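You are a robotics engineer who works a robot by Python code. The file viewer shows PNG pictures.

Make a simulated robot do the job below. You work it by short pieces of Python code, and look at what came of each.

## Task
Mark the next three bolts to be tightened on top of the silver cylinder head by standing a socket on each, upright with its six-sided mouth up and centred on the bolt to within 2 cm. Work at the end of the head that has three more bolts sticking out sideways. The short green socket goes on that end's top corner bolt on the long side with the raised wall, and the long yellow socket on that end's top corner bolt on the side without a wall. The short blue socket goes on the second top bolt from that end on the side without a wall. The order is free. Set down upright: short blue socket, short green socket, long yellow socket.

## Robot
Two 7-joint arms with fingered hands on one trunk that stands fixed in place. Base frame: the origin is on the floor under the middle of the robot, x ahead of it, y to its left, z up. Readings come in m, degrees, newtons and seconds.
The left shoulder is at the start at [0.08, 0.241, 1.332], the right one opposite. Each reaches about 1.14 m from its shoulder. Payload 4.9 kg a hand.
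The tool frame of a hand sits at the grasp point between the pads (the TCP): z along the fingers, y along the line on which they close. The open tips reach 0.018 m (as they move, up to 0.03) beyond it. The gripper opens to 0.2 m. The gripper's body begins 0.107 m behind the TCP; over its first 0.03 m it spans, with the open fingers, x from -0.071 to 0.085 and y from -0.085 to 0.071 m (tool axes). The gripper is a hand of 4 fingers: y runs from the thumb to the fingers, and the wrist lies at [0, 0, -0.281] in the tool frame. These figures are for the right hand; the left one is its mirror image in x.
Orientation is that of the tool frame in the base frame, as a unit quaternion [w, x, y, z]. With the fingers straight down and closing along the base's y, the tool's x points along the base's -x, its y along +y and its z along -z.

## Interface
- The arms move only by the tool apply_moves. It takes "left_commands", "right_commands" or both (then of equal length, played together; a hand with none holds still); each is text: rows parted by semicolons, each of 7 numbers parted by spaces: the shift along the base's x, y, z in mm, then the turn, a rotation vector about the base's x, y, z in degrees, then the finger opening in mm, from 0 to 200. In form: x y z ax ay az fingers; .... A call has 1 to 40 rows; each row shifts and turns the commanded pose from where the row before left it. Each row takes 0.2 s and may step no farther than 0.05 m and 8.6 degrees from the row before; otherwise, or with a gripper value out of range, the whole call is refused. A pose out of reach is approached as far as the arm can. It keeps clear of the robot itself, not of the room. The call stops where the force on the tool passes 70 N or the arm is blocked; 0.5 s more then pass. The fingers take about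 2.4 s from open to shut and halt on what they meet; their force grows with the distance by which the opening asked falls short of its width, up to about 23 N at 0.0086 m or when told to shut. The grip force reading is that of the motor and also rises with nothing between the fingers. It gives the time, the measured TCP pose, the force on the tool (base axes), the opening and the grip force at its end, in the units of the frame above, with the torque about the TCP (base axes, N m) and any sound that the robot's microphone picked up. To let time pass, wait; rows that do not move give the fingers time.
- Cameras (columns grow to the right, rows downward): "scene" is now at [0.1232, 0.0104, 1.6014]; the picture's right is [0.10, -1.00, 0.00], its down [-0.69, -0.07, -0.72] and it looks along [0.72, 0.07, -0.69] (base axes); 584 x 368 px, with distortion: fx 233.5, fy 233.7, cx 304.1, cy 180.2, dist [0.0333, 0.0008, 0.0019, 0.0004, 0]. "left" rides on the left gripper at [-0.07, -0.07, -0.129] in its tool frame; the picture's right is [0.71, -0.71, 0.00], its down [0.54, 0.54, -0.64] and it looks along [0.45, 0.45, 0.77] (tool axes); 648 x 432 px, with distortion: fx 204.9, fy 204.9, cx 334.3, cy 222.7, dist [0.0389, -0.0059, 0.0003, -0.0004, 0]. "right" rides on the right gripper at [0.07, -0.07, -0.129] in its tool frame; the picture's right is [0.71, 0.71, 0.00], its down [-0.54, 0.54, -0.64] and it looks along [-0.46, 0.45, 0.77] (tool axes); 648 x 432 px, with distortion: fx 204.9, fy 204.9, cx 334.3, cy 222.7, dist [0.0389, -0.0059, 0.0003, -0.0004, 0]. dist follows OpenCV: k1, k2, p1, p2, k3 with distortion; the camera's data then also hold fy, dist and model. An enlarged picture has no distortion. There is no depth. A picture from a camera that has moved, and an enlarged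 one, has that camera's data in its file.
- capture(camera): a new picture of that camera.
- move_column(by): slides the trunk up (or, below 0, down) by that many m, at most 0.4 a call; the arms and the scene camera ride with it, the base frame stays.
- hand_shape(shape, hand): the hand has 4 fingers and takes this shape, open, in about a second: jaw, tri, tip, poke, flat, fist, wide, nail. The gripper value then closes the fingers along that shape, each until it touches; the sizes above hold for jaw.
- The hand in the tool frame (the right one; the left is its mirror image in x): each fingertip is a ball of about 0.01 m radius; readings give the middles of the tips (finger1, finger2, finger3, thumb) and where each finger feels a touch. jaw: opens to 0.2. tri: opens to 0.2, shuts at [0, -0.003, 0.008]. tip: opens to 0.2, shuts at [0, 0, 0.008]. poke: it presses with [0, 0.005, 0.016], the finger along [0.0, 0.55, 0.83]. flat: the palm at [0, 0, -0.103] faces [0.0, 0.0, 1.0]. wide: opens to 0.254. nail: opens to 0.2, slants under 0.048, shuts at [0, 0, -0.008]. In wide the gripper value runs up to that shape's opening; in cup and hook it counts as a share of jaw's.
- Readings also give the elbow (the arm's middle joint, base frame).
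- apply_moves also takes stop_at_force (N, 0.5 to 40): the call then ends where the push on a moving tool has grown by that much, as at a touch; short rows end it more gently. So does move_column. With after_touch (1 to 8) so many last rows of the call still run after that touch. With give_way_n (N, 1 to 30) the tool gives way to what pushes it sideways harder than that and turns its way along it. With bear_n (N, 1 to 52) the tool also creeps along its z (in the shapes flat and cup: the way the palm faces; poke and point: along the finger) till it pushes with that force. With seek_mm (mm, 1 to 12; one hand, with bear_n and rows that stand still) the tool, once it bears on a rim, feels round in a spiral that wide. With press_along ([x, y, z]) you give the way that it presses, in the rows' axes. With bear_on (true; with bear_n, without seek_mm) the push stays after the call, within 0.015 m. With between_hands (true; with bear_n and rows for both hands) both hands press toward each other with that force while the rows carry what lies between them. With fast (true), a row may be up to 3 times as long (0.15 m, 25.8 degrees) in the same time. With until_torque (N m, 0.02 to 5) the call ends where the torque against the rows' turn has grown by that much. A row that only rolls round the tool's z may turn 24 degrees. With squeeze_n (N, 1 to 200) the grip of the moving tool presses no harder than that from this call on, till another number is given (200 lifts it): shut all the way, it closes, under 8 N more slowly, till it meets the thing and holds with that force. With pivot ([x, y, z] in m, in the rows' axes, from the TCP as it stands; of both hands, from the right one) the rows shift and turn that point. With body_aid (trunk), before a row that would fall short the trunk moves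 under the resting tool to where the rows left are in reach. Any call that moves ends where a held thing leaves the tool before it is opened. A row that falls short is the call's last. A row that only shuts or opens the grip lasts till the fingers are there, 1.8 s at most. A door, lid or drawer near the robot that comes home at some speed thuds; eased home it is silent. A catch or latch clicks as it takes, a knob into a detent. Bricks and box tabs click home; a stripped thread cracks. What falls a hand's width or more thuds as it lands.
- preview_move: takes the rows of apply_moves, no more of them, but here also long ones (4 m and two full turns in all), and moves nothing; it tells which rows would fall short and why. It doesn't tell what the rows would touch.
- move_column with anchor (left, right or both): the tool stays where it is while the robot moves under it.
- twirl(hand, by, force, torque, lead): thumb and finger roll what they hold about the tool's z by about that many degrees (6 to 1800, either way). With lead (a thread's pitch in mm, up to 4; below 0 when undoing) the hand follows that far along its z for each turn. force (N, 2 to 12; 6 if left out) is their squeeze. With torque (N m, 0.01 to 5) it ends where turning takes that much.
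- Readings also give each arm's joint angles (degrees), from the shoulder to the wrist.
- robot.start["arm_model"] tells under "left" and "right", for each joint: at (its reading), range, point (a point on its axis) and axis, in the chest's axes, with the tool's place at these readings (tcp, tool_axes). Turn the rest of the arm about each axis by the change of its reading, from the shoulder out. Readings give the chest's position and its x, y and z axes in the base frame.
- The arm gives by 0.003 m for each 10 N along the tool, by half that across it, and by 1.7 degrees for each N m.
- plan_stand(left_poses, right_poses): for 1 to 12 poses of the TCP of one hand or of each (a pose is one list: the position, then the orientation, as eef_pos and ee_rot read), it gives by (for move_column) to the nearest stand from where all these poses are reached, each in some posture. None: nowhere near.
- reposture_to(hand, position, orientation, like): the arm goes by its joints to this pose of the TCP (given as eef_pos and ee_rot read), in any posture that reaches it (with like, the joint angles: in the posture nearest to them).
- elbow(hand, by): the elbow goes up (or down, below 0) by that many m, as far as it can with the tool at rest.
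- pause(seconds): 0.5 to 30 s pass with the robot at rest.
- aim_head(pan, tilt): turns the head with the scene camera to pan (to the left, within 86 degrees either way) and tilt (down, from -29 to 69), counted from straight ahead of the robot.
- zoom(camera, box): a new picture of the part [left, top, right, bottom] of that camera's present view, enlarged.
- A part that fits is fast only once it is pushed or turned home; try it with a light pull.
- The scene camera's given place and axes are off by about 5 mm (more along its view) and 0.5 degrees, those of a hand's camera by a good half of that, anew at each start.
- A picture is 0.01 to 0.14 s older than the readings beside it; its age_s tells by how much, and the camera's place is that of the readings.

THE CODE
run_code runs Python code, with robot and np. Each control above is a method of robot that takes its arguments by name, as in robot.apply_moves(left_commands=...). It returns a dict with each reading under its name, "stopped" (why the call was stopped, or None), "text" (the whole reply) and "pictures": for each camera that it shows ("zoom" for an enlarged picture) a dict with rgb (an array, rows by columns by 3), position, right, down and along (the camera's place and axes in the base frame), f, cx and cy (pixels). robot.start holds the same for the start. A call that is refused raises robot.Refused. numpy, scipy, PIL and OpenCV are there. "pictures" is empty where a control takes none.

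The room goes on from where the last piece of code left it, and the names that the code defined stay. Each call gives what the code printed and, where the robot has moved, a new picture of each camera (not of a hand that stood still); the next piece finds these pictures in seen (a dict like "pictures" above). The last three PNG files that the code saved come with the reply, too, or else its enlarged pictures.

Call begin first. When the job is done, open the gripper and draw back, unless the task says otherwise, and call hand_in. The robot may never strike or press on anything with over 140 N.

Request:
begin()

```text
The code runs in /workdir/runs/start0.
clock: 0.0
left_eef_pos: [0.699, 0.308, 1.1854]
left_ee_rot: [0.0, 0.0, 1.0, 0.0]
left_ft_force: [0.6, 0.2, -0.1]
left_moment: [0.03, -0.01, 0.0]
left_finger_gap: 0.2
left_grip_force: 0.0
left_shape: jaw
left_fingertips: [[-0.1096, -0.0005, 0.0077], [0.0, 0.11, 0.0081], [0.1102, 0.0001, 0.0085], [0.0001, -0.11, 0.0079]]
left_joint angles: [52.0, 93.1, -75.5, 97.4, -85.1, 103.8, -43.5]
left_elbow: [0.3859, 0.5662, 1.3681]
right_eef_pos: [0.7084, -0.3966, 1.1628]
right_ee_rot: [0.0, 0.0, 1.0, 0.0]
right_ft_force: [-0.5, 0.4, -0.3]
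right_moment: [-0.01, 0.01, -0.01]
right_finger_gap: 0.1999
right_grip_force: 0.1
right_shape: jaw
right_fingertips: [[0.1086, -0.0005, 0.0083], [0.0001, 0.1096, 0.0076], [-0.1095, 0.0004, 0.0082], [0.0, -0.1099, 0.0077]]
right_joint angles: [-30.7, 97.0, 82.7, 93.2, 82.8, 96.7, 26.7]
right_elbow: [0.4822, -0.0475, 1.3908]
trunk travel left (down, up): [-0.35, 0.49]
chest position: [0.0068, 0.0013, 1.3307]
chest axes: [[1.0, 0.0, -0.0053], [0.0, 1.0, -0.0013], [0.0053, 0.0013, 1.0]]
head pan, tilt: [5.6, 43.5]
at 0 s; pictures: scene, right, left
```

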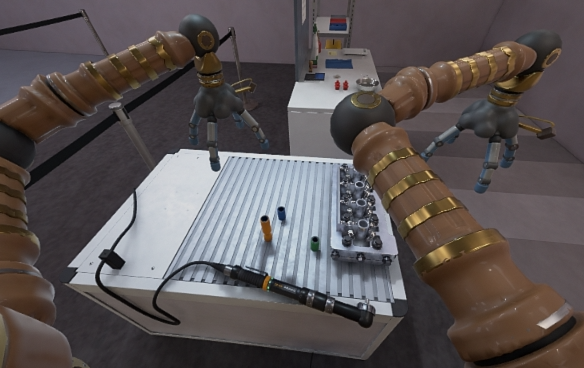

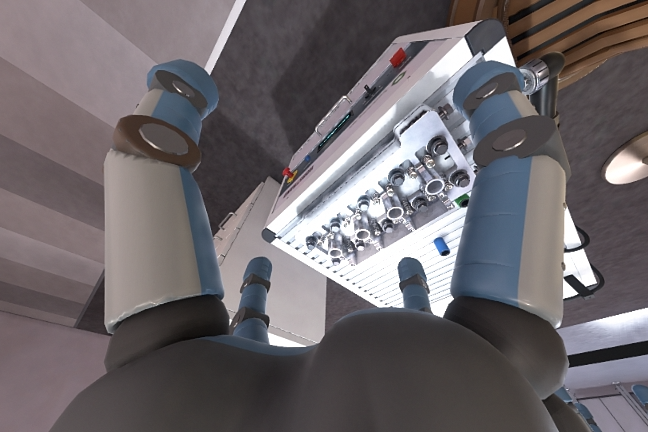

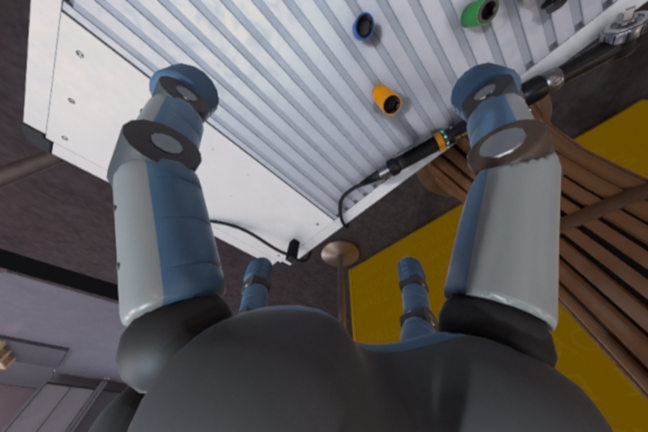

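```python
import numpy as np, cv2
from PIL import Image
print(robot.start.keys())
for k,v in robot.start['pictures'].items():
    print(k,{a:b for a,b in v.items() if a!='rgb'})
z1=robot.zoom(camera='scene',box=[310,150,410,280])
z2=robot.zoom(camera='scene',box=[240,190,340,270])
z3=robot.zoom(camera='right',box=[290,90,490,280])
print(z1['text'])
print(robot.start['arm_model'])
```

```text
dict_keys(['stopped', 'text', 'clock', 'left_eef_pos', 'left_ee_rot', 'left_ft_force', 'left_moment', 'left_finger_gap', 'left_grip_force', 'left_shape', 'left_fingertips', 'left_joint angles', 'left_elbow', 'right_eef_pos', 'right_ee_rot', 'right_ft_force', 'right_moment', 'right_finger_gap', 'right_grip_force', 'right_shape', 'right_fingertips', 'right_joint angles', 'right_elbow', 'trunk travel left (down, up)', 'chest position', 'chest axes', 'head pan, tilt', 'pictures', 'arm_model'])
scene {'position': array([0.1232, 0.0104, 1.6014]), 'right': array([ 9.730e-02, -9.953e-01,  8.000e-04]), 'down': array([-0.6884, -0.0679, -0.7221]), 'along': array([ 0.7187,  0.0697, -0.6918]), 'f': 233.5, 'cx': 304.1, 'cy': 180.2, 'fy': 233.7, 'dist': array([0.0333, 0.0008, 0.0019, 0.0004, 0.    ]), 'model': 'radial', 'age_s': 0.037}
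right {'position': array([ 0.6402, -0.4651,  1.2908]), 'right': array([-0.7065,  0.7077, -0.0012]), 'down': array([0.5426, 0.5429, 0.641 ]), 'along': array([ 0.4542,  0.4523, -0.7676]), 'f': 204.9, 'cx': 334.3, 'cy': 222.7, 'fy': 204.9, 'dist': array([ 0.0389, -0.0059,  0.0003, -0.0004,  0.    ]), 'model': 'radial', 'age_s': 0.03}
left {'position': array([0.7684, 0.2373, 1.3133]), 'right': array([-0.7065, -0.7077,  0.0016]), 'down': array([-0.5406,  0.5412,  0.6441]), 'along': array([-0.4567,  0.4542, -0.765 ]), 'f': 204.9, 'cx': 334.3, 'cy': 222.7, 'fy': 204.9, 'dist': array([ 0.0389, -0.0059,  0.0003, -0.0004,  0.    ]), 'model': 'radial', 'age_s': 0.04}
2.88 times; it has an f, cx and cy of its own
{'left': {'at': [51.96, 93.12, -75.5, 97.43, -85.09, 103.8, -43.52], 'range': [[-107.0, 107.0], [-66.0, 124.0], [-147.0, 147.0], [2.0, 147.0], [-164.0, 164.0], [-115.0, 115.0], [-172.0, 172.0]], 'point': [[0.0723, 0.239, 0.1112], [0.0729, 0.2392, 0.0009], [0.1554, 0.3447, 0.0087], [0.3791, 0.5657, 0.0376], [0.4965, 0.5017, 0.0736], [0.6837, 0.304, 0.1419], [0.6843, 0.3041, 0.0719]], 'axis': [[-0.0053, -0.0013, 1.0], [0.7876, -0.6162, 0.0034], [-0.615, -0.7863, -0.0588], [0.2348, -0.1115, -0.9656], [-0.6669, 0.7043, -0.2435], [0.7247, 0.689, 0.008], [-0.0094, -0.0018, 1.0]], 'slides': [False, False, False, False, False, False, False], 'tcp': [0.6863, 0.3045, -0.1388], 'tool_axes': [[-1.0, -0.0005, -0.0094], [-0.0005, 1.0, 0.0018], [0.0094, 0.0018, -1.0]]}, 'right': {'at': [-30.7, 97.0, 82.72, 93.22, 82.79, 96.73, 26.65], 'range': [[-107.0, 107.0], [-66.0, 124.0], [-147.0, 147.0], [2.0, 147.0], [-164.0, 164.0], [-115.0, 115.0], [-172.0, 172.0]], 'point': [[0.0723, -0.2429, 0.1105], [0.0729, -0.2427, 0.0002], [0.1873, -0.1747, 0.0173], [0.4746, -0.0518, 0.0623], [0.5697, -0.1502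, 0.0837], [0.6943, -0.3994, 0.1174], [0.6949, -0.3993, 0.0474]], 'axis': [[0.0053, 0.0013, -1.0], [0.5105, -0.8598, 0.0016], [0.8528, 0.5066, 0.127], [0.1738, -0.0459, -0.9837], [0.4439, -0.888, 0.1199], [0.8939, 0.4481, 0.0095], [0.0097, 0.0018, -1.0]], 'slides': [False, False, False, False, False, False, False], 'tcp': [0.697, -0.3989, -0.1633], 'tool_axes': [[-1.0, 0.0006, -0.0097], [0.0005, 1.0, 0.0018], [0.0097, 0.0018, -1.0]]}}
at 0 s; pictures: 002_zoom.png, 003_zoom.png, 004_zoom.png
```

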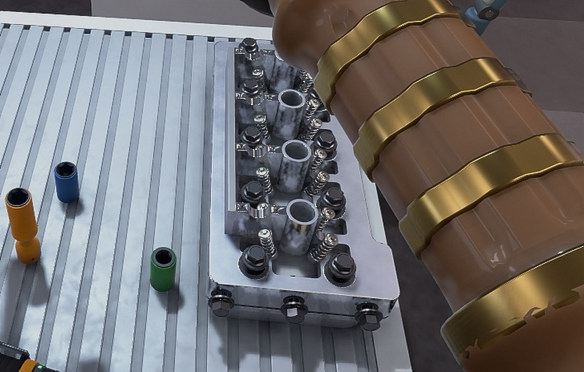

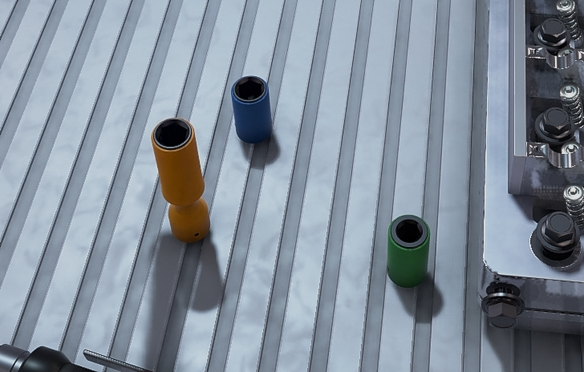

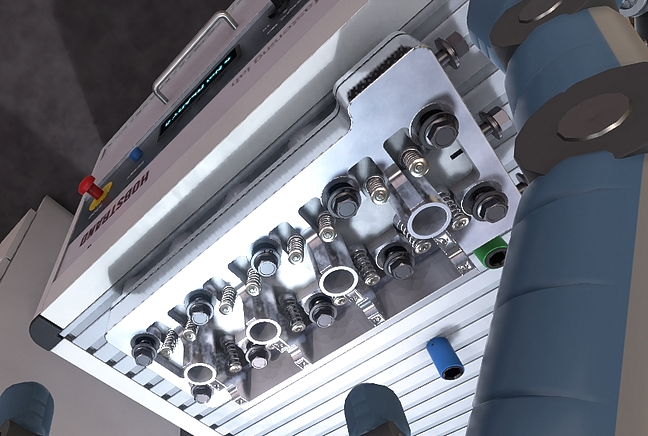

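```python
import pickle
def ray(p,u,v):
    fy=p.get('fy',p['f'])
    if 'dist' in p and p['dist'] is not None and np.any(np.array(p['dist'])!=0):
        K=np.array([[p['f'],0,p['cx']],[0,fy,p['cy']],[0,0,1]])
        xy=cv2.undistortPoints(np.array([[[u,v]]],float),K,np.array(p['dist'],float)).ravel()
    else: xy=np.array([(u-p['cx'])/p['f'],(v-p['cy'])/fy])
    d=np.array(p['along'])+xy[0]*np.array(p['right'])+xy[1]*np.array(p['down'])
    return np.array(p['position']),d/np.linalg.norm(d)
def proj(p,X):
    X=np.array(X,float)-np.array(p['position'])
    c=np.array([X@p['right'],X@p['down'],X@p['along']])
    x,y=c[0]/c[2],c[1]/c[2]
    if 'dist' in p and p['dist'] is not None:
        k1,k2,p1,p2,k3=p['dist']; r2=x*x+y*y
        s=1+k1*r2+k2*r2*r2+k3*r2**3
        x,y=x*s+2*p1*x*y+p2*(r2+2*x*x), y*s+p1*(r2+2*y*y)+2*p2*x*y
    return np.array([p['cx']+p['f']*x,p['cy']+p.get('fy',p['f'])*y])
def tri(obs):
    A=np.zeros((3,3));b=np.zeros(3);rs=[]
    for p,u,v in obs:
        o,d=ray(p,u,v);M=np.eye(3)-np.outer(d,d);A+=M;b+=M@o;rs.append((o,M))
    X=np.linalg.solve(A,b)
    return X.round(4),[round(float(np.linalg.norm(M@(X-o))),4) for o,M in rs]
def onz(p,u,v,z):
    o,d=ray(p,u,v);return (o+d*(z-o[2])/d[2]).round(4)
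def Z(cam,box):
    return robot.zoom(camera=cam,box=[int(round(b)) for b in box])['pictures']['zoom']
Z1=z1['pictures']['zoom'];Z2=z2['pictures']['zoom'];Z3=z3['pictures']['zoom']
print({a:b for a,b in Z1.items() if a!='rgb'})
print('green bolt',tri([(Z1,255,256),(Z3,494,208)]))
print('yellow bolt',tri([(Z1,344,263),(Z3,442,134)]))
print('blue bolt',tri([(Z1,335,194),(Z3,346,208)]))
print('tube1',tri([(Z1,301,211),(Z3,429,219)]))
print('tube2',tri([(Z1,296,151),(Z3,339,280)]))
L0=robot.start['pictures']['left']
print('blue top',tri([(Z2,250,89),(Z3,453,372),(L0,365,26)]))
print('green top',tri([(Z2,409,231),(Z3,497,257),(L0,488,11)]))
print('yellow top',tri([(Z2,173,133),(L0,392,104)]))
Z4=Z('scene',[325,215,395,270])
Z5=Z('left',[330,0,520,130])
Z6=Z('right',[380,110,490,220])
```

```text
{'position': array([0.1232, 0.0104, 1.6014]), 'right': array([ 9.730e-02, -9.953e-01,  8.000e-04]), 'down': array([-0.6884, -0.0679, -0.7221]), 'along': array([ 0.7187,  0.0697, -0.6918]), 'f': 673.4, 'cx': 131.9, 'cy': 86.9, 'age_s': 0.037}
green bolt (array([ 0.5958, -0.0978,  0.8699]), [0.0004, 0.0004])
yellow bolt (array([ 0.5964, -0.2053,  0.8723]), [0.0018, 0.0018])
blue bolt (array([ 0.6974, -0.2059,  0.8774]), [0.0008, 0.0008])
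tube1 (array([ 0.6473, -0.154 ,  0.8992]), [0.0006, 0.0006])
tube2 (array([ 0.7467, -0.1549,  0.9007]), [0.0003, 0.0003])
blue top (array([0.7495, 0.1759, 0.8146]), [0.0056, 0.0011, 0.0053])
green top (array([0.6161, 0.0207, 0.8121]), [0.0055, 0.0005, 0.0053])
yellow top (array([0.6409, 0.2139, 0.8892]), [0.0043, 0.0043])
at 0 s; pictures: 005_zoom.png, 006_zoom.png, 007_zoom.png
```

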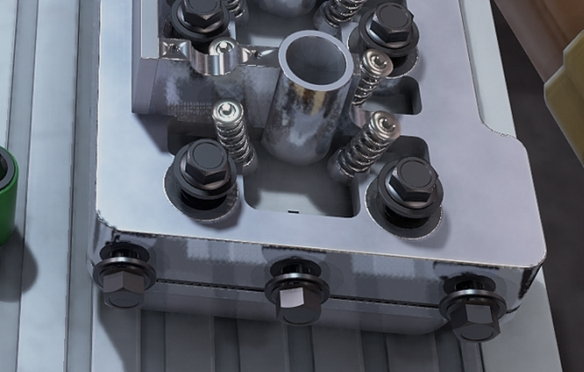

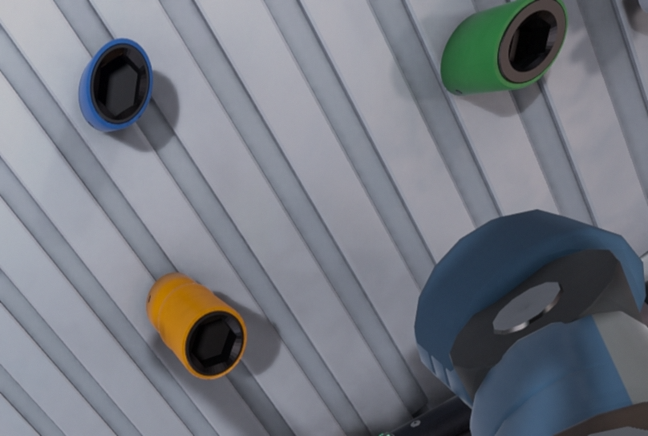

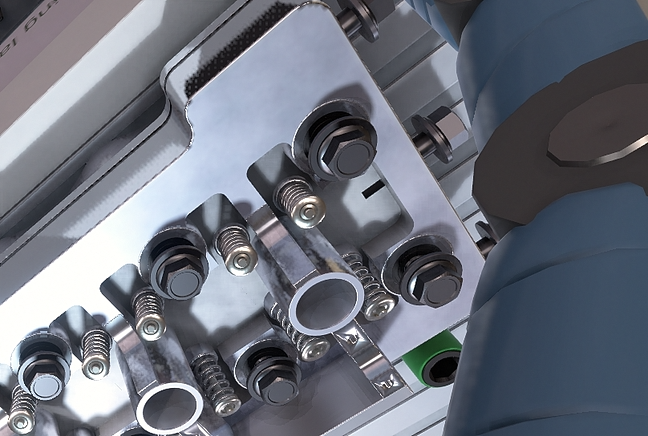

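```python
def save(p,name,scale=1):
    im=Image.fromarray(p['rgb'] if isinstance(p,dict) else p)
    if scale!=1: im=im.resize((int(im.width*scale),int(im.height*scale)),Image.LANCZOS)
    im.save(name)
robot.aim_head(pan=-65,tilt=30); a=robot.capture(camera='scene')['pictures']['scene']; save(a,'a.png')
robot.aim_head(pan=65,tilt=30); a=robot.capture(camera='scene')['pictures']['scene']; save(a,'b.png')
r=robot.aim_head(pan=-5,tilt=52); print(r['text'])
```

```text
clock: 6.1
left_eef_pos: [0.6991, 0.308, 1.1852]
left_ee_rot: [0.0, 0.0, 1.0, -0.001]
left_ft_force: [0.2, 0.6, 0.2]
left_moment: [-0.01, 0.04, 0.01]
left_finger_gap: 0.2
left_grip_force: 0.0
left_shape: jaw
left_fingertips: [[-0.1096, -0.0005, 0.0077], [0.0, 0.11, 0.0081], [0.1102, 0.0001, 0.0085], [0.0001, -0.11, 0.0079]]
left_joint angles: [51.9, 93.1, -75.5, 97.4, -85.1, 103.8, -43.6]
left_elbow: [0.3881, 0.5679, 1.3661]
right_eef_pos: [0.7083, -0.3966, 1.1629]
right_ee_rot: [0.0, 0.0, 1.0, -0.001]
right_ft_force: [0.1, 0.6, -0.1]
right_moment: [-0.02, 0.04, -0.01]
right_finger_gap: 0.1999
right_grip_force: 0.0
right_shape: jaw
right_fingertips: [[0.1086, -0.0005, 0.0083], [0.0001, 0.1096, 0.0076], [-0.1095, 0.0004, 0.0082], [0.0, -0.1099, 0.0077]]
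right_joint angles: [-30.7, 97.0, 82.7, 93.2, 82.7, 96.7, 26.7]
right_elbow: [0.4822, -0.0475, 1.3908]
trunk travel left (down, up): [-0.35, 0.49]
chest position: [0.0068, 0.0013, 1.3307]
chest axes: [[1.0, 0.0, -0.0053], [0.0, 1.0, -0.0013], [0.0053, 0.0013, 1.0]]
head pan, tilt: [-4.9, 51.9]
at 6 s; pictures: scene, a.png, b.png
```

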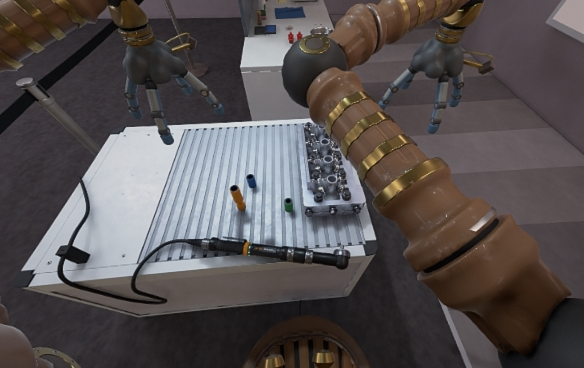

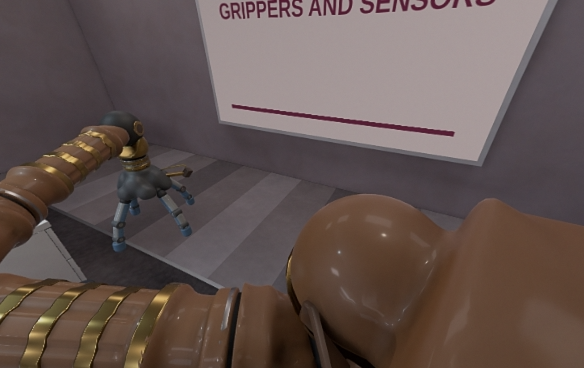

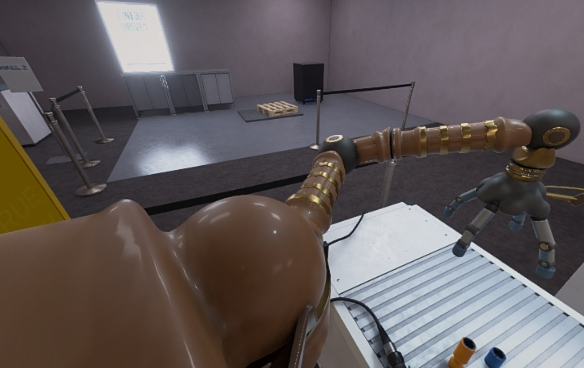

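```python
from scipy.spatial.transform import Rotation as Rot
def brief(r,h='right'):
    print('stop',r.get('stopped'),'| pos',r[h+'_eef_pos'],'rot',r[h+'_ee_rot'],'F',r[h+'_ft_force'],'gap',r[h+'_finger_gap'],'grip',r[h+'_grip_force'],'J',r[h+'_joint angles'],'elbow',r[h+'_elbow'])
r=robot.reposture_to(hand='right',position=[0.69,-0.31,1.18],orientation=[0,0,1,0],like=[52,93,-75,97,-85,104,-43])
print(r['text'])
```

```text
clock: 8.1
left_eef_pos: [0.6991, 0.3079, 1.1852]
left_ee_rot: [0.0, 0.0, 1.0, -0.001]
left_ft_force: [-0.4, 0.2, -0.3]
left_moment: [0.0, -0.01, 0.0]
left_finger_gap: 0.2
left_grip_force: 0.1
left_shape: jaw
left_fingertips: [[-0.1096, -0.0005, 0.0077], [0.0, 0.11, 0.0081], [0.1102, 0.0001, 0.0085], [0.0001, -0.11, 0.0079]]
left_joint angles: [51.9, 93.1, -75.5, 97.3, -85.1, 103.8, -43.5]
left_elbow: [0.3881, 0.5679, 1.3661]
right_eef_pos: [0.6901, -0.31, 1.1798]
right_ee_rot: [0.0, 0.0, 1.0, -0.001]
right_ft_force: [0.4, 0.1, 0.1]
right_moment: [0.01, -0.04, 0.02]
right_finger_gap: 0.1999
right_grip_force: 0.1
right_shape: jaw
right_fingertips: [[0.1086, -0.0005, 0.0083], [0.0001, 0.1096, 0.0076], [-0.1095, 0.0004, 0.0082], [0.0, -0.1099, 0.0077]]
right_joint angles: [-41.0, 97.8, 80.5, 99.1, 80.9, 98.0, 30.6]
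right_elbow: [0.4402, 0.0191, 1.3987]
trunk travel left (down, up): [-0.35, 0.49]
chest position: [0.0066, 0.0017, 1.3307]
chest axes: [[1.0, 0.0001, -0.0052], [-0.0001, 1.0, -0.0017], [0.0052, 0.0017, 1.0]]
head pan, tilt: [-4.9, 52.0]
at 8 s; pictures: scene, right
```

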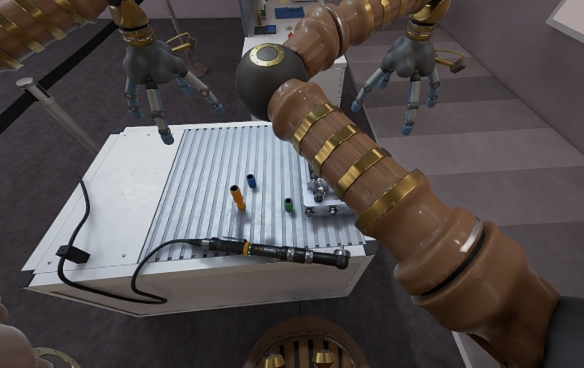

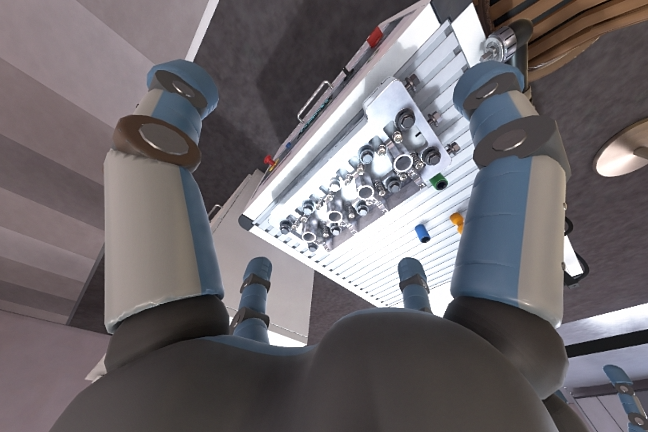

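```python
from scipy.optimize import least_squares
AM=robot.start['arm_model']
def q2R(q): return Rot.from_quat([q[1],q[2],q[3],q[0]])
def R2q(R):
    x=R.as_quat(); return [float(x[3]),float(x[0]),float(x[1]),float(x[2])]
ST=dict(r)
def upd(r):
    global ST
    for k,v in r.items():
        if k!='pictures': ST[k]=v
    return r
def fk(h,J):
    m=AM[h]; T=np.eye(4); pts=[]
    for i in range(7):
        a=np.array(m['axis'][i]);a/=np.linalg.norm(a);p=np.array(m['point'][i])
        pts.append(T[:3,:3]@p+T[:3,3])
        R=Rot.from_rotvec(a*np.radians(J[i]-m['at'][i])).as_matrix()
        A=np.eye(4);A[:3,:3]=R;A[:3,3]=p-R@p;T=T@A
    C=np.array(ST['chest axes']).T;c=np.array(ST['chest position'])
    P=c+C@(T[:3,:3]@np.array(m['tcp'])+T[:3,3]);Rm=C@T[:3,:3]@np.array(m['tool_axes']).T
    return P,Rot.from_matrix(Rm),[c+C@p for p in pts]
def ik(h,P,R,J0,w=1e-4):
    rg=np.array(AM[h]['range'])
    def f(J):
        p,r_,_=fk(h,J); return np.r_[(p-P),0.3*(r_*R.inv()).as_rotvec(),w*np.radians(J-np.array(J0))]
    s=least_squares(f,np.clip(J0,rg[:,0]+1,rg[:,1]-1),bounds=(rg[:,0],rg[:,1]))
    return s.x.round(1),round(float(np.linalg.norm(s.fun[:6])),4),fk(h,s.x)[2][3].round(3)
print(fk('right',ST['right_joint angles'])[0])
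DOWN=q2R([0,0,1,0])
def yawR(d): return Rot.from_euler('z',d,degrees=True)*DOWN
for P in [(0.69,-0.31,1.18),(0.7,-0.45,1.18),(0.6,-0.2,0.92),(0.64,0.21,0.88),(0.75,0.18,0.8)]:
    print(P,ik('right',np.array(P),DOWN,[52,93,-75,97,-85,104,-43]),ik('left',np.array(P),DOWN,[52,93,-75,97,-85,104,-43]))
GAP={'left':200,'right':200}
def rows_to(h,P=None,R=None,gap=None,step=0.035,astep=7,minrows=1):
    p0=np.array(ST[h+'_eef_pos']);R0=q2R(ST[h+'_ee_rot'])
    d=np.zeros(3) if P is None else np.array(P,float)-p0
    rv=np.zeros(3) if R is None else np.degrees((R*R0.inv()).as_rotvec())
    n=int(max(minrows,np.ceil(np.linalg.norm(d)/step),np.ceil(np.linalg.norm(rv)/astep)))
    g=GAP[h] if gap is None else gap
    return [list(d*1000/n)+list(rv/n)+[g] for i in range(n)]
def fmt(rows): return '; '.join(' '.join('%.3f'%x for x in r) for r in rows)
def go(h,P=None,R=None,gap=None,step=0.035,astep=7,minrows=1,hold=0,quiet=False,**kw):
    rows=rows_to(h,P,R,gap,step,astep,minrows)
    if gap is not None: GAP[h]=gap
    rows+= [[0]*6+[GAP[h]]]*hold
    for i in range(0,len(rows),40):
        r=upd(robot.apply_moves(**{h+'_commands':fmt(rows[i:i+40])},**kw))
        if r['stopped']: break
    if not quiet: brief(r,h)
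    return r
def prev(h,P=None,R=None):
    print(robot.preview_move(**{h+'_commands':fmt(rows_to(h,P,R))})['text'])
```

```text
[ 0.68368767 -0.31164195  1.18224315]
(0.69, -0.31, 1.18) (array([ 54.4, 107.7, -90.2,  97.9, -72.4,  87.4, 133.1]), 0.0, array([ 0.361, -0.563,  1.467])) (array([-21.8,  96.7, -82.1,  42.1, -91.4, 100.2, -25.8]), 0.0, array([0.476, 0.038, 1.388]))
(0.7, -0.45, 1.18) (array([ 62.2,  99.1, -83.3,  90. , -80.8,  96.6, 118.8]), 0.0, array([ 0.322, -0.612,  1.407])) (array([-42.8,  98.5, -93.9,  11. , -85.2,  90.6, -36.2]), 0.0538, array([ 0.377, -0.09 ,  1.394]))
(0.6, -0.2, 0.92) (array([  49.8,   49.5,  -76.9,  114.1, -125.2,  115. ,  141.5]), 0.0, array([ 0.334, -0.479,  1.048])) (array([   0.8,   74.8,  -88.9,   84.1, -105.2,   89.6,   -6.7]), 0.0, array([0.512, 0.205, 1.215]))
(0.64, 0.21, 0.88) (array([  -6.2,   58.2,  -65.8,   73.4, -127.9,  100.6,  159. ]), 0.0, array([ 0.462, -0.162,  1.11 ])) (array([  49.5,   72.2,  -97.4,  105.6, -109.1,   88. ,  -32.4]), 0.0, array([0.386, 0.537, 1.189]))
(0.75, 0.18, 0.8) (array([ -10.9,   66.7,  -77.9,   43.2, -114.6,   81. ,  143.5]), 0.0, array([ 0.479, -0.123,  1.162])) (array([  35.1,   68.9,  -96.4,   78.6, -109.7,   80.1,  -43.5]), 0.0, array([0.443, 0.446, 1.166]))
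at 8 s; pictures: none, as the robot has not moved
```

```python
try:
    r=upd(robot.reposture_to(hand='right',position=[0.70,-0.48,1.22],orientation=[0,0,1,0],like=[64,101,-82,88,-79,97,117]))
    brief(r)
except robot.Refused as e: print('refused',e)
```

```text
refused it found no way there; nothing moved
at 8 s; pictures: scene
```

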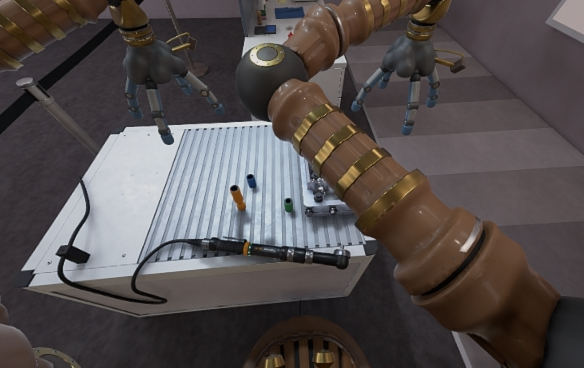

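```python
Ja=np.array(ST['right_joint angles']);Jb=np.array([64,101,-82,88,-79,97,117.])
for Jm in ([22,118,0,70,0,48,80],[22,120,0,85,0,35,80]):
    Jm=np.array(Jm,float)
    print('mid',fk('right',Jm)[0].round(3),fk('right',Jm)[1].as_matrix()[:,2].round(2))
    for A,B in((Ja,Jm),(Jm,Jb)):
        print([tuple(fk('right',A+(B-A)*t)[0].round(2).tolist()) for t in np.linspace(0,1,6)])
```

```text
mid [ 0.197 -0.288  2.149] [-0.77  0.31  0.56]
[(0.68, -0.31, 1.18), (0.63, -0.54, 1.37), (0.48, -0.67, 1.6), (0.29, -0.66, 1.84), (0.17, -0.5, 2.03), (0.2, -0.29, 2.15)]
[(0.2, -0.29, 2.15), (0.32, -0.1, 2.04), (0.51, -0.03, 1.86), (0.68, -0.1, 1.63), (0.75, -0.27, 1.4), (0.7, -0.47, 1.21)]
mid [ 0.067 -0.236  2.123] [-0.8   0.32  0.5 ]
[(0.68, -0.31, 1.18), (0.61, -0.55, 1.37), (0.43, -0.69, 1.6), (0.21, -0.66, 1.83), (0.06, -0.48, 2.01), (0.07, -0.24, 2.12)]
[(0.07, -0.24, 2.12), (0.23, -0.05, 2.03), (0.45, 0.02, 1.86), (0.65, -0.06, 1.64), (0.74, -0.24, 1.4), (0.7, -0.47, 1.21)]
at 8 s; pictures: none, as the robot has not moved
```

```python
way=[Ja,np.array([-18,80,62,100,62,45,40.]),np.array([10,55,25,95,25,-10,60.]),np.array([40,58,-25,95,-25,-10,80.]),np.array([62,82,-62,95,-62,45,100.]),Jb]
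for A,B in zip(way[:-1],way[1:]):
    for t in (0.5,1):
        p,R_,pts=fk('right',A+(B-A)*t); print(t,p.round(2),R_.as_matrix()[:,2].round(2),'elbow',pts[3].round(2),'wrist',pts[5].round(2))
```

```text
0.5 [ 0.64 -0.59  1.26] [-0.05 -0.65 -0.76] elbow [ 0.49 -0.05  1.34] wrist [ 0.66 -0.41  1.47]
1 [ 0.57 -0.76  1.42] [-0.2  -0.97 -0.17] elbow [ 0.51 -0.14  1.27] wrist [ 0.63 -0.48  1.47]
0.5 [ 0.61 -0.74  1.64] [-0.06 -0.79  0.61] elbow [ 0.51 -0.24  1.19] wrist [ 0.63 -0.52  1.47]
1 [ 0.79 -0.66  1.61] [ 0.52 -0.45  0.72] elbow [ 0.46 -0.33  1.11] wrist [ 0.64 -0.54  1.41]
0.5 [ 0.81 -0.58  1.68] [ 0.56 -0.26  0.78] elbow [ 0.44 -0.41  1.12] wrist [ 0.65 -0.51  1.46]
1 [ 0.85 -0.5   1.65] [ 0.65 -0.08  0.75] elbow [ 0.4  -0.48  1.13] wrist [ 0.67 -0.48  1.44]
0.5 [ 0.82 -0.3   1.66] [0.55 0.58 0.6 ] elbow [ 0.37 -0.56  1.21] wrist [ 0.66 -0.46  1.49]
1 [ 0.82 -0.25  1.43] [ 0.59  0.79 -0.18] elbow [ 0.32 -0.62  1.29] wrist [ 0.66 -0.47  1.48]
0.5 [ 0.79 -0.32  1.27] [ 0.38  0.53 -0.76] elbow [ 0.32 -0.62  1.36] wrist [ 0.68 -0.47  1.48]
1 [ 0.7  -0.47  1.21] [ 0.02  0.01 -1.  ] elbow [ 0.31 -0.62  1.42] wrist [ 0.69 -0.48  1.49]
at 8 s; pictures: none, as the robot has not moved
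```

```python
for J in way[1:]:
    p,R_,pts=fk('right',J)
    try:
        r=upd(robot.reposture_to(hand='right',position=[float(x) for x in p],orientation=R2q(R_),like=[float(x) for x in J]))
        brief(r)
        if r['stopped']: break
    except robot.Refused as e:
        print('refused',e);break
```

```text
stop None | pos [0.5742, -0.7562, 1.4224] rot [-0.005, 0.145, 0.75, -0.645] F [0.2, -0.1, -0.6] gap 0.1999 grip 0.1 J [-23.6, 94.3, 76.2, 101.2, 37.1, 31.5, 55.9] elbow [0.503, -0.0999, 1.3759]
stop None | pos [0.7934, -0.6637, 1.6157] rot [0.168, 0.321, -0.188, 0.913] F [0.7, -1.0, 0.1] gap 0.1999 grip 0.1 J [-16.3, 114.4, 104.2, 95.8, 43.1, -68.2, -36.3] elbow [0.4847, -0.1638, 1.508]
stop None | pos [0.8483, -0.5062, 1.6554] rot [0.535, 0.311, 0.159, 0.769] F [-0.6, -0.1, -0.1] gap 0.1999 grip 0.0 J [-23.3, 114.0, 99.1, 96.0, -148.6, 80.2, 88.7] elbow [0.4734, -0.1149, 1.5059]
stop None | pos [0.8265, -0.2527, 1.4299] rot [0.439, -0.087, 0.762, 0.467] F [-0.7, -0.6, -0.1] gap 0.1999 grip 0.0 J [66.0, 89.4, -70.4, 96.1, -49.1, 37.3, 92.6] elbow [0.2985, -0.6302, 1.3445]
stop None | pos [0.6979, -0.4771, 1.2101] rot [0.008, 0.012, 1.0, 0.007] F [-0.6, 1.0, 0.0] gap 0.1999 grip 0.1 J [65.1, 101.9, -82.3, 89.1, -77.9, 96.2, 117.0] elbow [0.3035, -0.6177, 1.4299]
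at 33 s; pictures: scene, right
```

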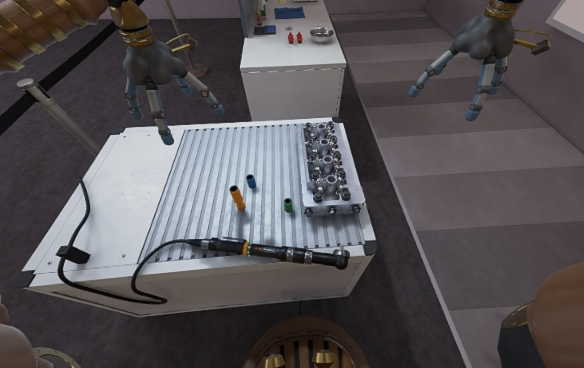

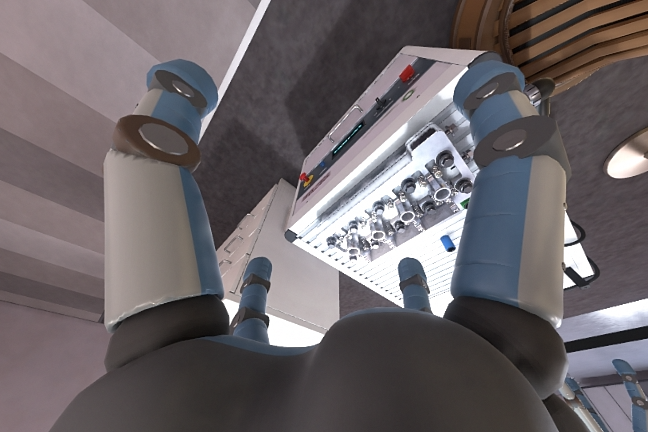

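```python
S1=Z('scene',[290,115,380,225])
S2=Z('scene',[215,165,305,222])
r=go('left',[0.69,0.20,1.10],gap=45,hold=8)
print(r['left_fingertips'])
S3=Z('scene',[150,30,290,170])
```

```text
stop None | pos [0.6877, 0.2007, 1.1008] rot [0.0, 0.0, 1.0, 0.0] F [-0.3, 0.5, 0.6] gap 0.0457 grip 0.0 J [44.7, 90.6, -84.0, 102.1, -88.3, 95.6, -32.4] elbow [0.4261, 0.5269, 1.3401]
[[-0.0318, 0.0004, 0.0082], [0.0001, 0.0329, 0.0078], [0.032, 0.0, 0.0073], [-0.0005, -0.0323, 0.0079]]
at 37 s; pictures: scene, left, 024_zoom.png, 025_zoom.png, 027_zoom.png
```

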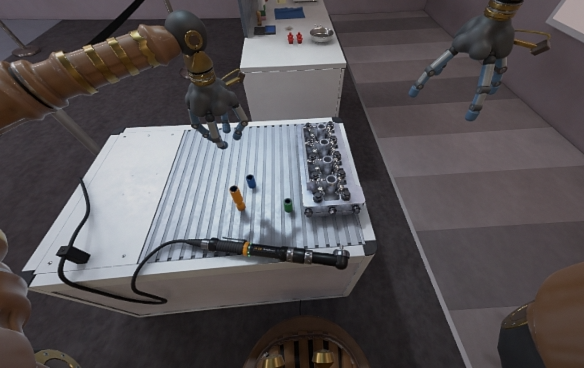

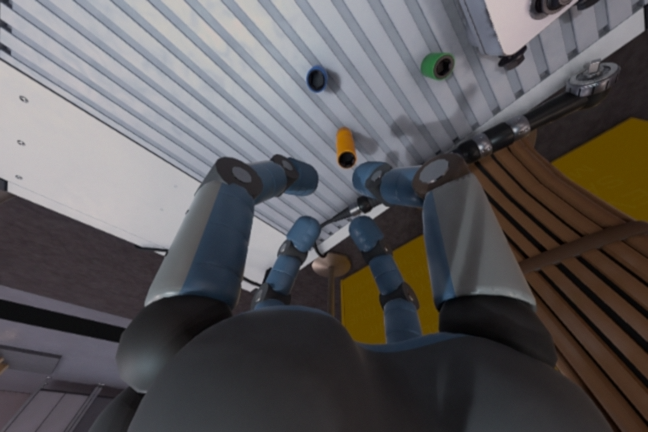

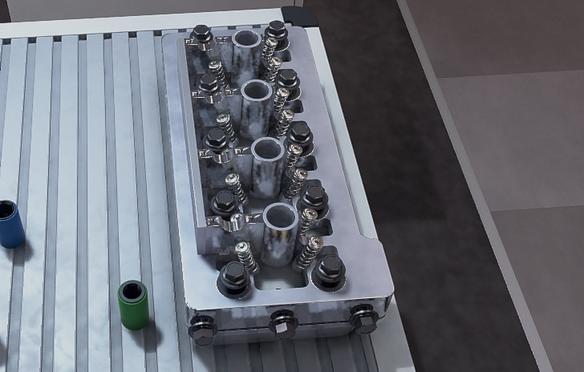

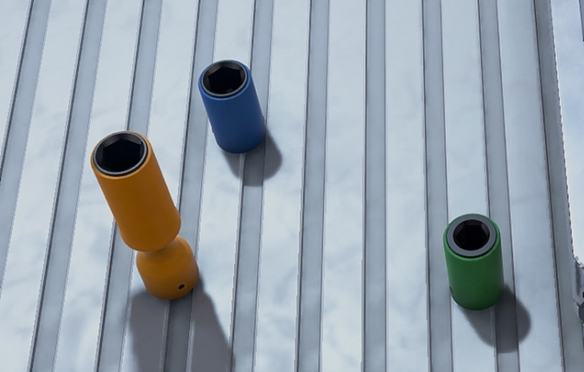

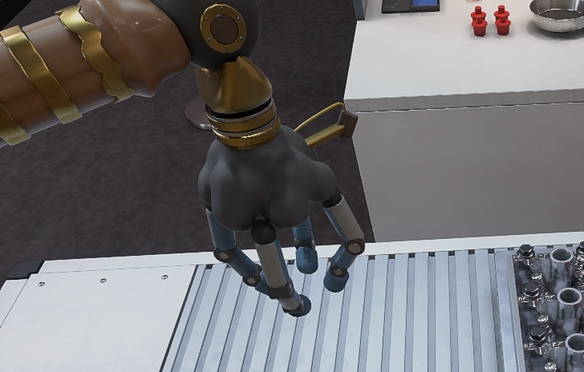

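```python
Robs=Rot.from_euler('x',42,degrees=True)*yawR(45)
camP=np.array([0.65,-0.62,0.99])
Pobs=camP-Robs.apply([0.07,-0.07,-0.129])
print(Pobs, ik('right',Pobs,Robs,ST['right_joint angles']))
print([ (Pobs+Robs.apply(t)).round(3) for t in ([.11,0,0],[-.11,0,0],[0,.11,0],[0,-.11,0])])
prev('right',Pobs,Robs)
```

```text
[ 0.65       -0.46011457  0.96037487] (array([ 73.7,  66.9, -81.5,  78.7, -72.5,  90.7,  49.1]), 0.0, array([ 0.236, -0.629,  1.163]))
[array([ 0.572, -0.518,  0.908]), array([ 0.728, -0.402,  1.012]), array([ 0.572, -0.402,  1.012]), array([ 0.728, -0.518,  0.908])]
every row is in reach
right fingertips at the last pose, as now bent (base frame): [[0.573, -0.512, 0.903], [0.573, -0.397, 1.007], [0.729, -0.397, 1.007], [0.728, -0.513, 0.903]]
at 37 s; pictures: scene
```

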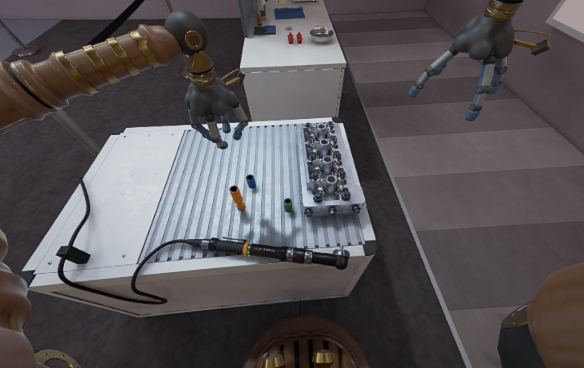

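```python
r=go('right',Pobs+[0,-0.02,0.0],Robs,hold=2)
def Zat(cam,X,half=50,pic=None):
    p=pic if pic is not None else robot.capture(camera=cam)['pictures'][cam]
    u,v=proj(p,X);H,W=p['rgb'].shape[:2]
    hw=half;hh=half*H/W
    u=np.clip(u,hw,W-hw);v=np.clip(v,hh,H-hh)
    return Z(cam,[u-hw,v-hh,u+hw,v+hh])
O1=Zat('right',[0.65,-0.2,0.87],60)
O2=Zat('right',[0.68,0.15,0.82],60)
```

```text
stop None | pos [0.649, -0.4791, 0.9611] rot [0.138, -0.355, 0.862, 0.334] F [0.2, -0.5, 0.4] gap 0.1999 grip 0.2 J [74.6, 68.5, -82.3, 76.9, -70.5, 91.1, 46.8] elbow [0.2329, -0.6335, 1.1743]
at 40 s; pictures: scene, right, 033_zoom.png, 035_zoom.png
```

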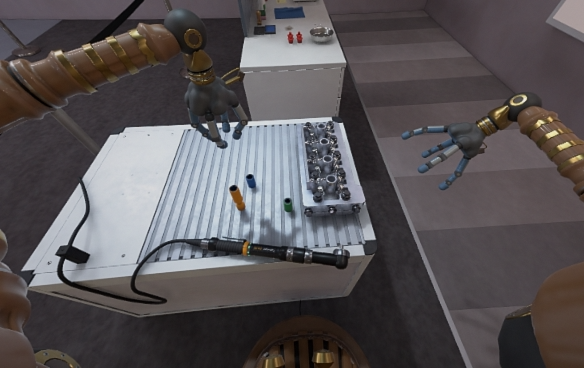

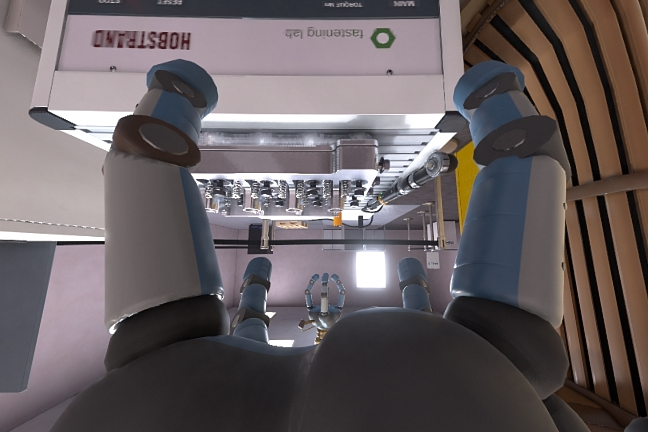

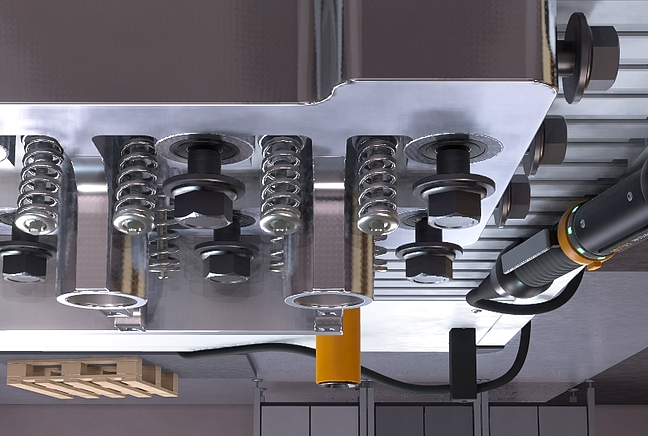

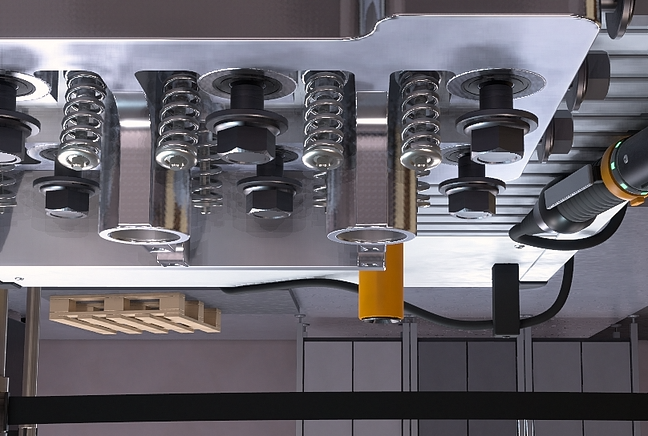

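```python
B={'g':np.array([0.596,-0.098,0.872]),'y':np.array([0.596,-0.205,0.872]),'b':np.array([0.697,-0.206,0.874])}
VIEWS=[]
def view(tag,pts,half=54):
    p=robot.capture(camera='left')['pictures']['left']
    d={'tag':tag,'P':np.array(ST['left_eef_pos']),'R':q2R(ST['left_ee_rot']),'full':p,'z':{}}
    for k,X in pts.items(): d['z'][k]=Zat('left',X,half,p)
    VIEWS.append(d);return d
def ortho(p,C,z=None,half=0.025,res=0.000125):
    n=int(round(2*half/res));g=(np.arange(n)-n/2+0.5)*res
    # picture: up = +x, left = +y
    X=np.stack(np.broadcast_arrays(C[0]-g[:,None],C[1]-g[None,:],(C[2] if z is None else z)),-1)-np.array(p['position'])
    c=np.stack([X@p['right'],X@p['down'],X@p['along']],-1)
    u=p['cx']+p['f']*c[...,0]/c[...,2];v=p['cy']+p.get('fy',p['f'])*c[...,1]/c[...,2]
    return cv2.remap(p['rgb'],u.astype(np.float32),v.astype(np.float32),cv2.INTER_CUBIC)
def mark(im,txt='',rad=(),res=0.000125,gamma=0.7):
    im=(255*(im/255.)**gamma).astype(np.uint8).copy();n=im.shape[0];c=n//2
    cv2.drawMarker(im,(c,c),(255,0,0),cv2.MARKER_CROSS,14,1)
    for r_ in rad: cv2.circle(im,(c,c),int(round(r_/res)),(0,255,0),1,cv2.LINE_AA)
    cv2.putText(im,txt,(4,16),cv2.FONT_HERSHEY_SIMPLEX,0.5,(255,255,0),1)
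    return im
r=go('left',[0.64,-0.15,1.05],yawR(0),gap=200,hold=3)
r=go('left',[0.61,-0.13,0.98],yawR(0),hold=3)
d=view('h0',B)
save(np.hstack([mark(ortho(d['z'][k],B[k]),k) for k in 'gyb']),'a.png')
```

```text
stop None | pos [0.6399, -0.1494, 1.0508] rot [-0.001, -0.001, 1.0, 0.0] F [0.2, 0.2, -0.3] gap 0.1994 grip 0.1 J [7.1, 89.7, -88.7, 88.1, -90.5, 91.2, -8.9] elbow [0.531, 0.253, 1.3264]
stop None | pos [0.6081, -0.1308, 0.9802] rot [0.0, 0.0, 1.0, 0.0] F [-0.6, 0.7, -0.2] gap 0.1994 grip 0.0 J [10.1, 85.4, -93.3, 94.5, -95.0, 86.9, -5.3] elbow [0.5264, 0.2766, 1.2886]
at 44 s; pictures: scene, left, a.png
```

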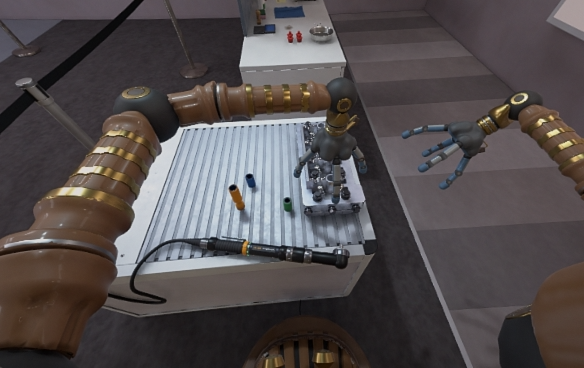

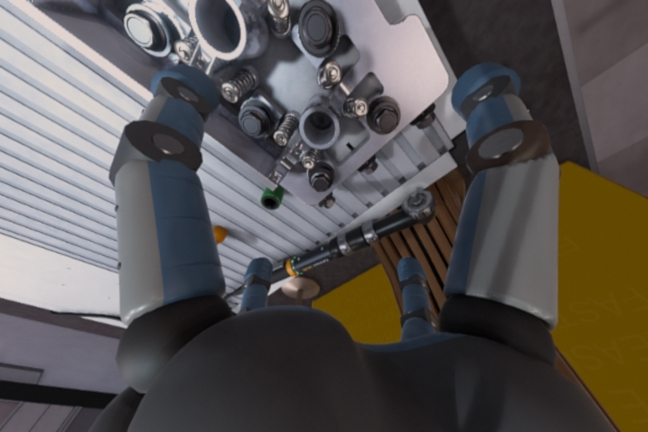

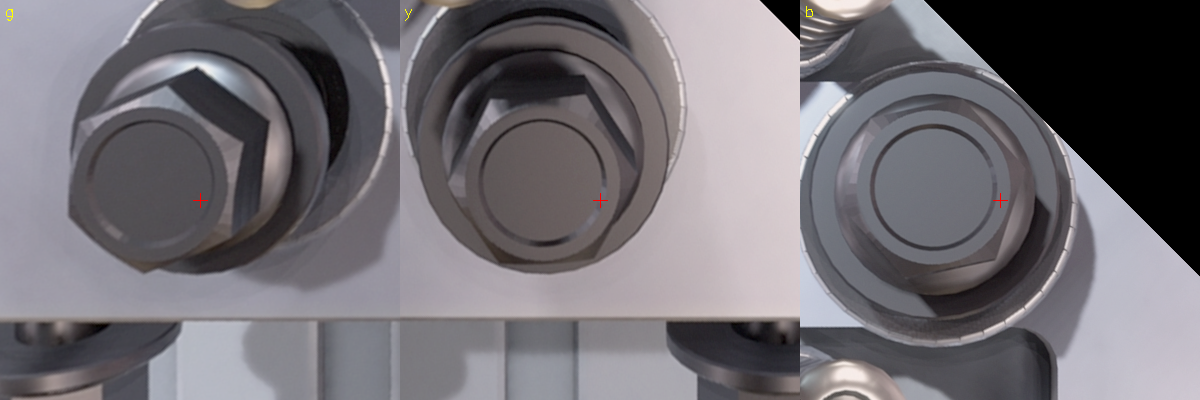

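```python
def opix(C,u,v,n=400,res=0.000125): return np.array([C[0]-(v+0.5-n/2)*res,C[1]-(u+0.5-n/2)*res,C[2]])
OBS=[] # (view idx, key, 3D point on the assumed plane)
for k,(u,v) in zip('gyb',[(152,183),(144,183),(134,187)]): OBS.append((0,k,opix(B[k],u,v)))
B={'g':np.array([0.597,-0.094,0.872]),'y':np.array([0.597,-0.201,0.872]),'b':np.array([0.698,-0.201,0.874])}
ims=[]
for yaw,P in ((-110,[0.67,-0.13,0.99]),(-20,[0.66,-0.13,0.99]),(90,[0.62,-0.19,0.99])):
    r=go('left',P,yawR(yaw),hold=3,astep=8)
    d=view('h%d'%yaw,B)
    ims.append(np.hstack([mark(ortho(d['z'][k],B[k]),k+str(yaw)) for k in 'gyb']))
for i,im in enumerate(ims): save(im,'v%d.png'%i)
```

```text
stop None | pos [0.671, -0.1291, 0.9904] rot [0.0, 0.82, 0.572, -0.003] F [-0.7, 0.1, 1.0] gap 0.1994 grip 0.1 J [8.2, 87.2, -94.2, 84.0, -92.1, 85.2, -124.3] elbow [0.5284, 0.2664, 1.309]
stop None | pos [0.6615, -0.131, 0.9906] rot [-0.002, 0.174, 0.985, 0.003] F [-0.2, 0.2, 0.8] gap 0.1994 grip 0.0 J [8.2, 86.6, -93.5, 85.6, -93.3, 86.5, -32.3] elbow [0.5288, 0.2639, 1.304]
stop None | pos [0.6192, -0.1883, 0.9897] rot [-0.001, 0.707, -0.707, -0.001] F [-0.7, -1.1, 0.7] gap 0.1994 grip 0.0 J [2.4, 84.7, -91.4, 85.8, -95.5, 88.2, 83.6] elbow [0.5263, 0.2168, 1.2926]
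at 54 s; pictures: scene, left, v0.png, v1.png, v2.png
```

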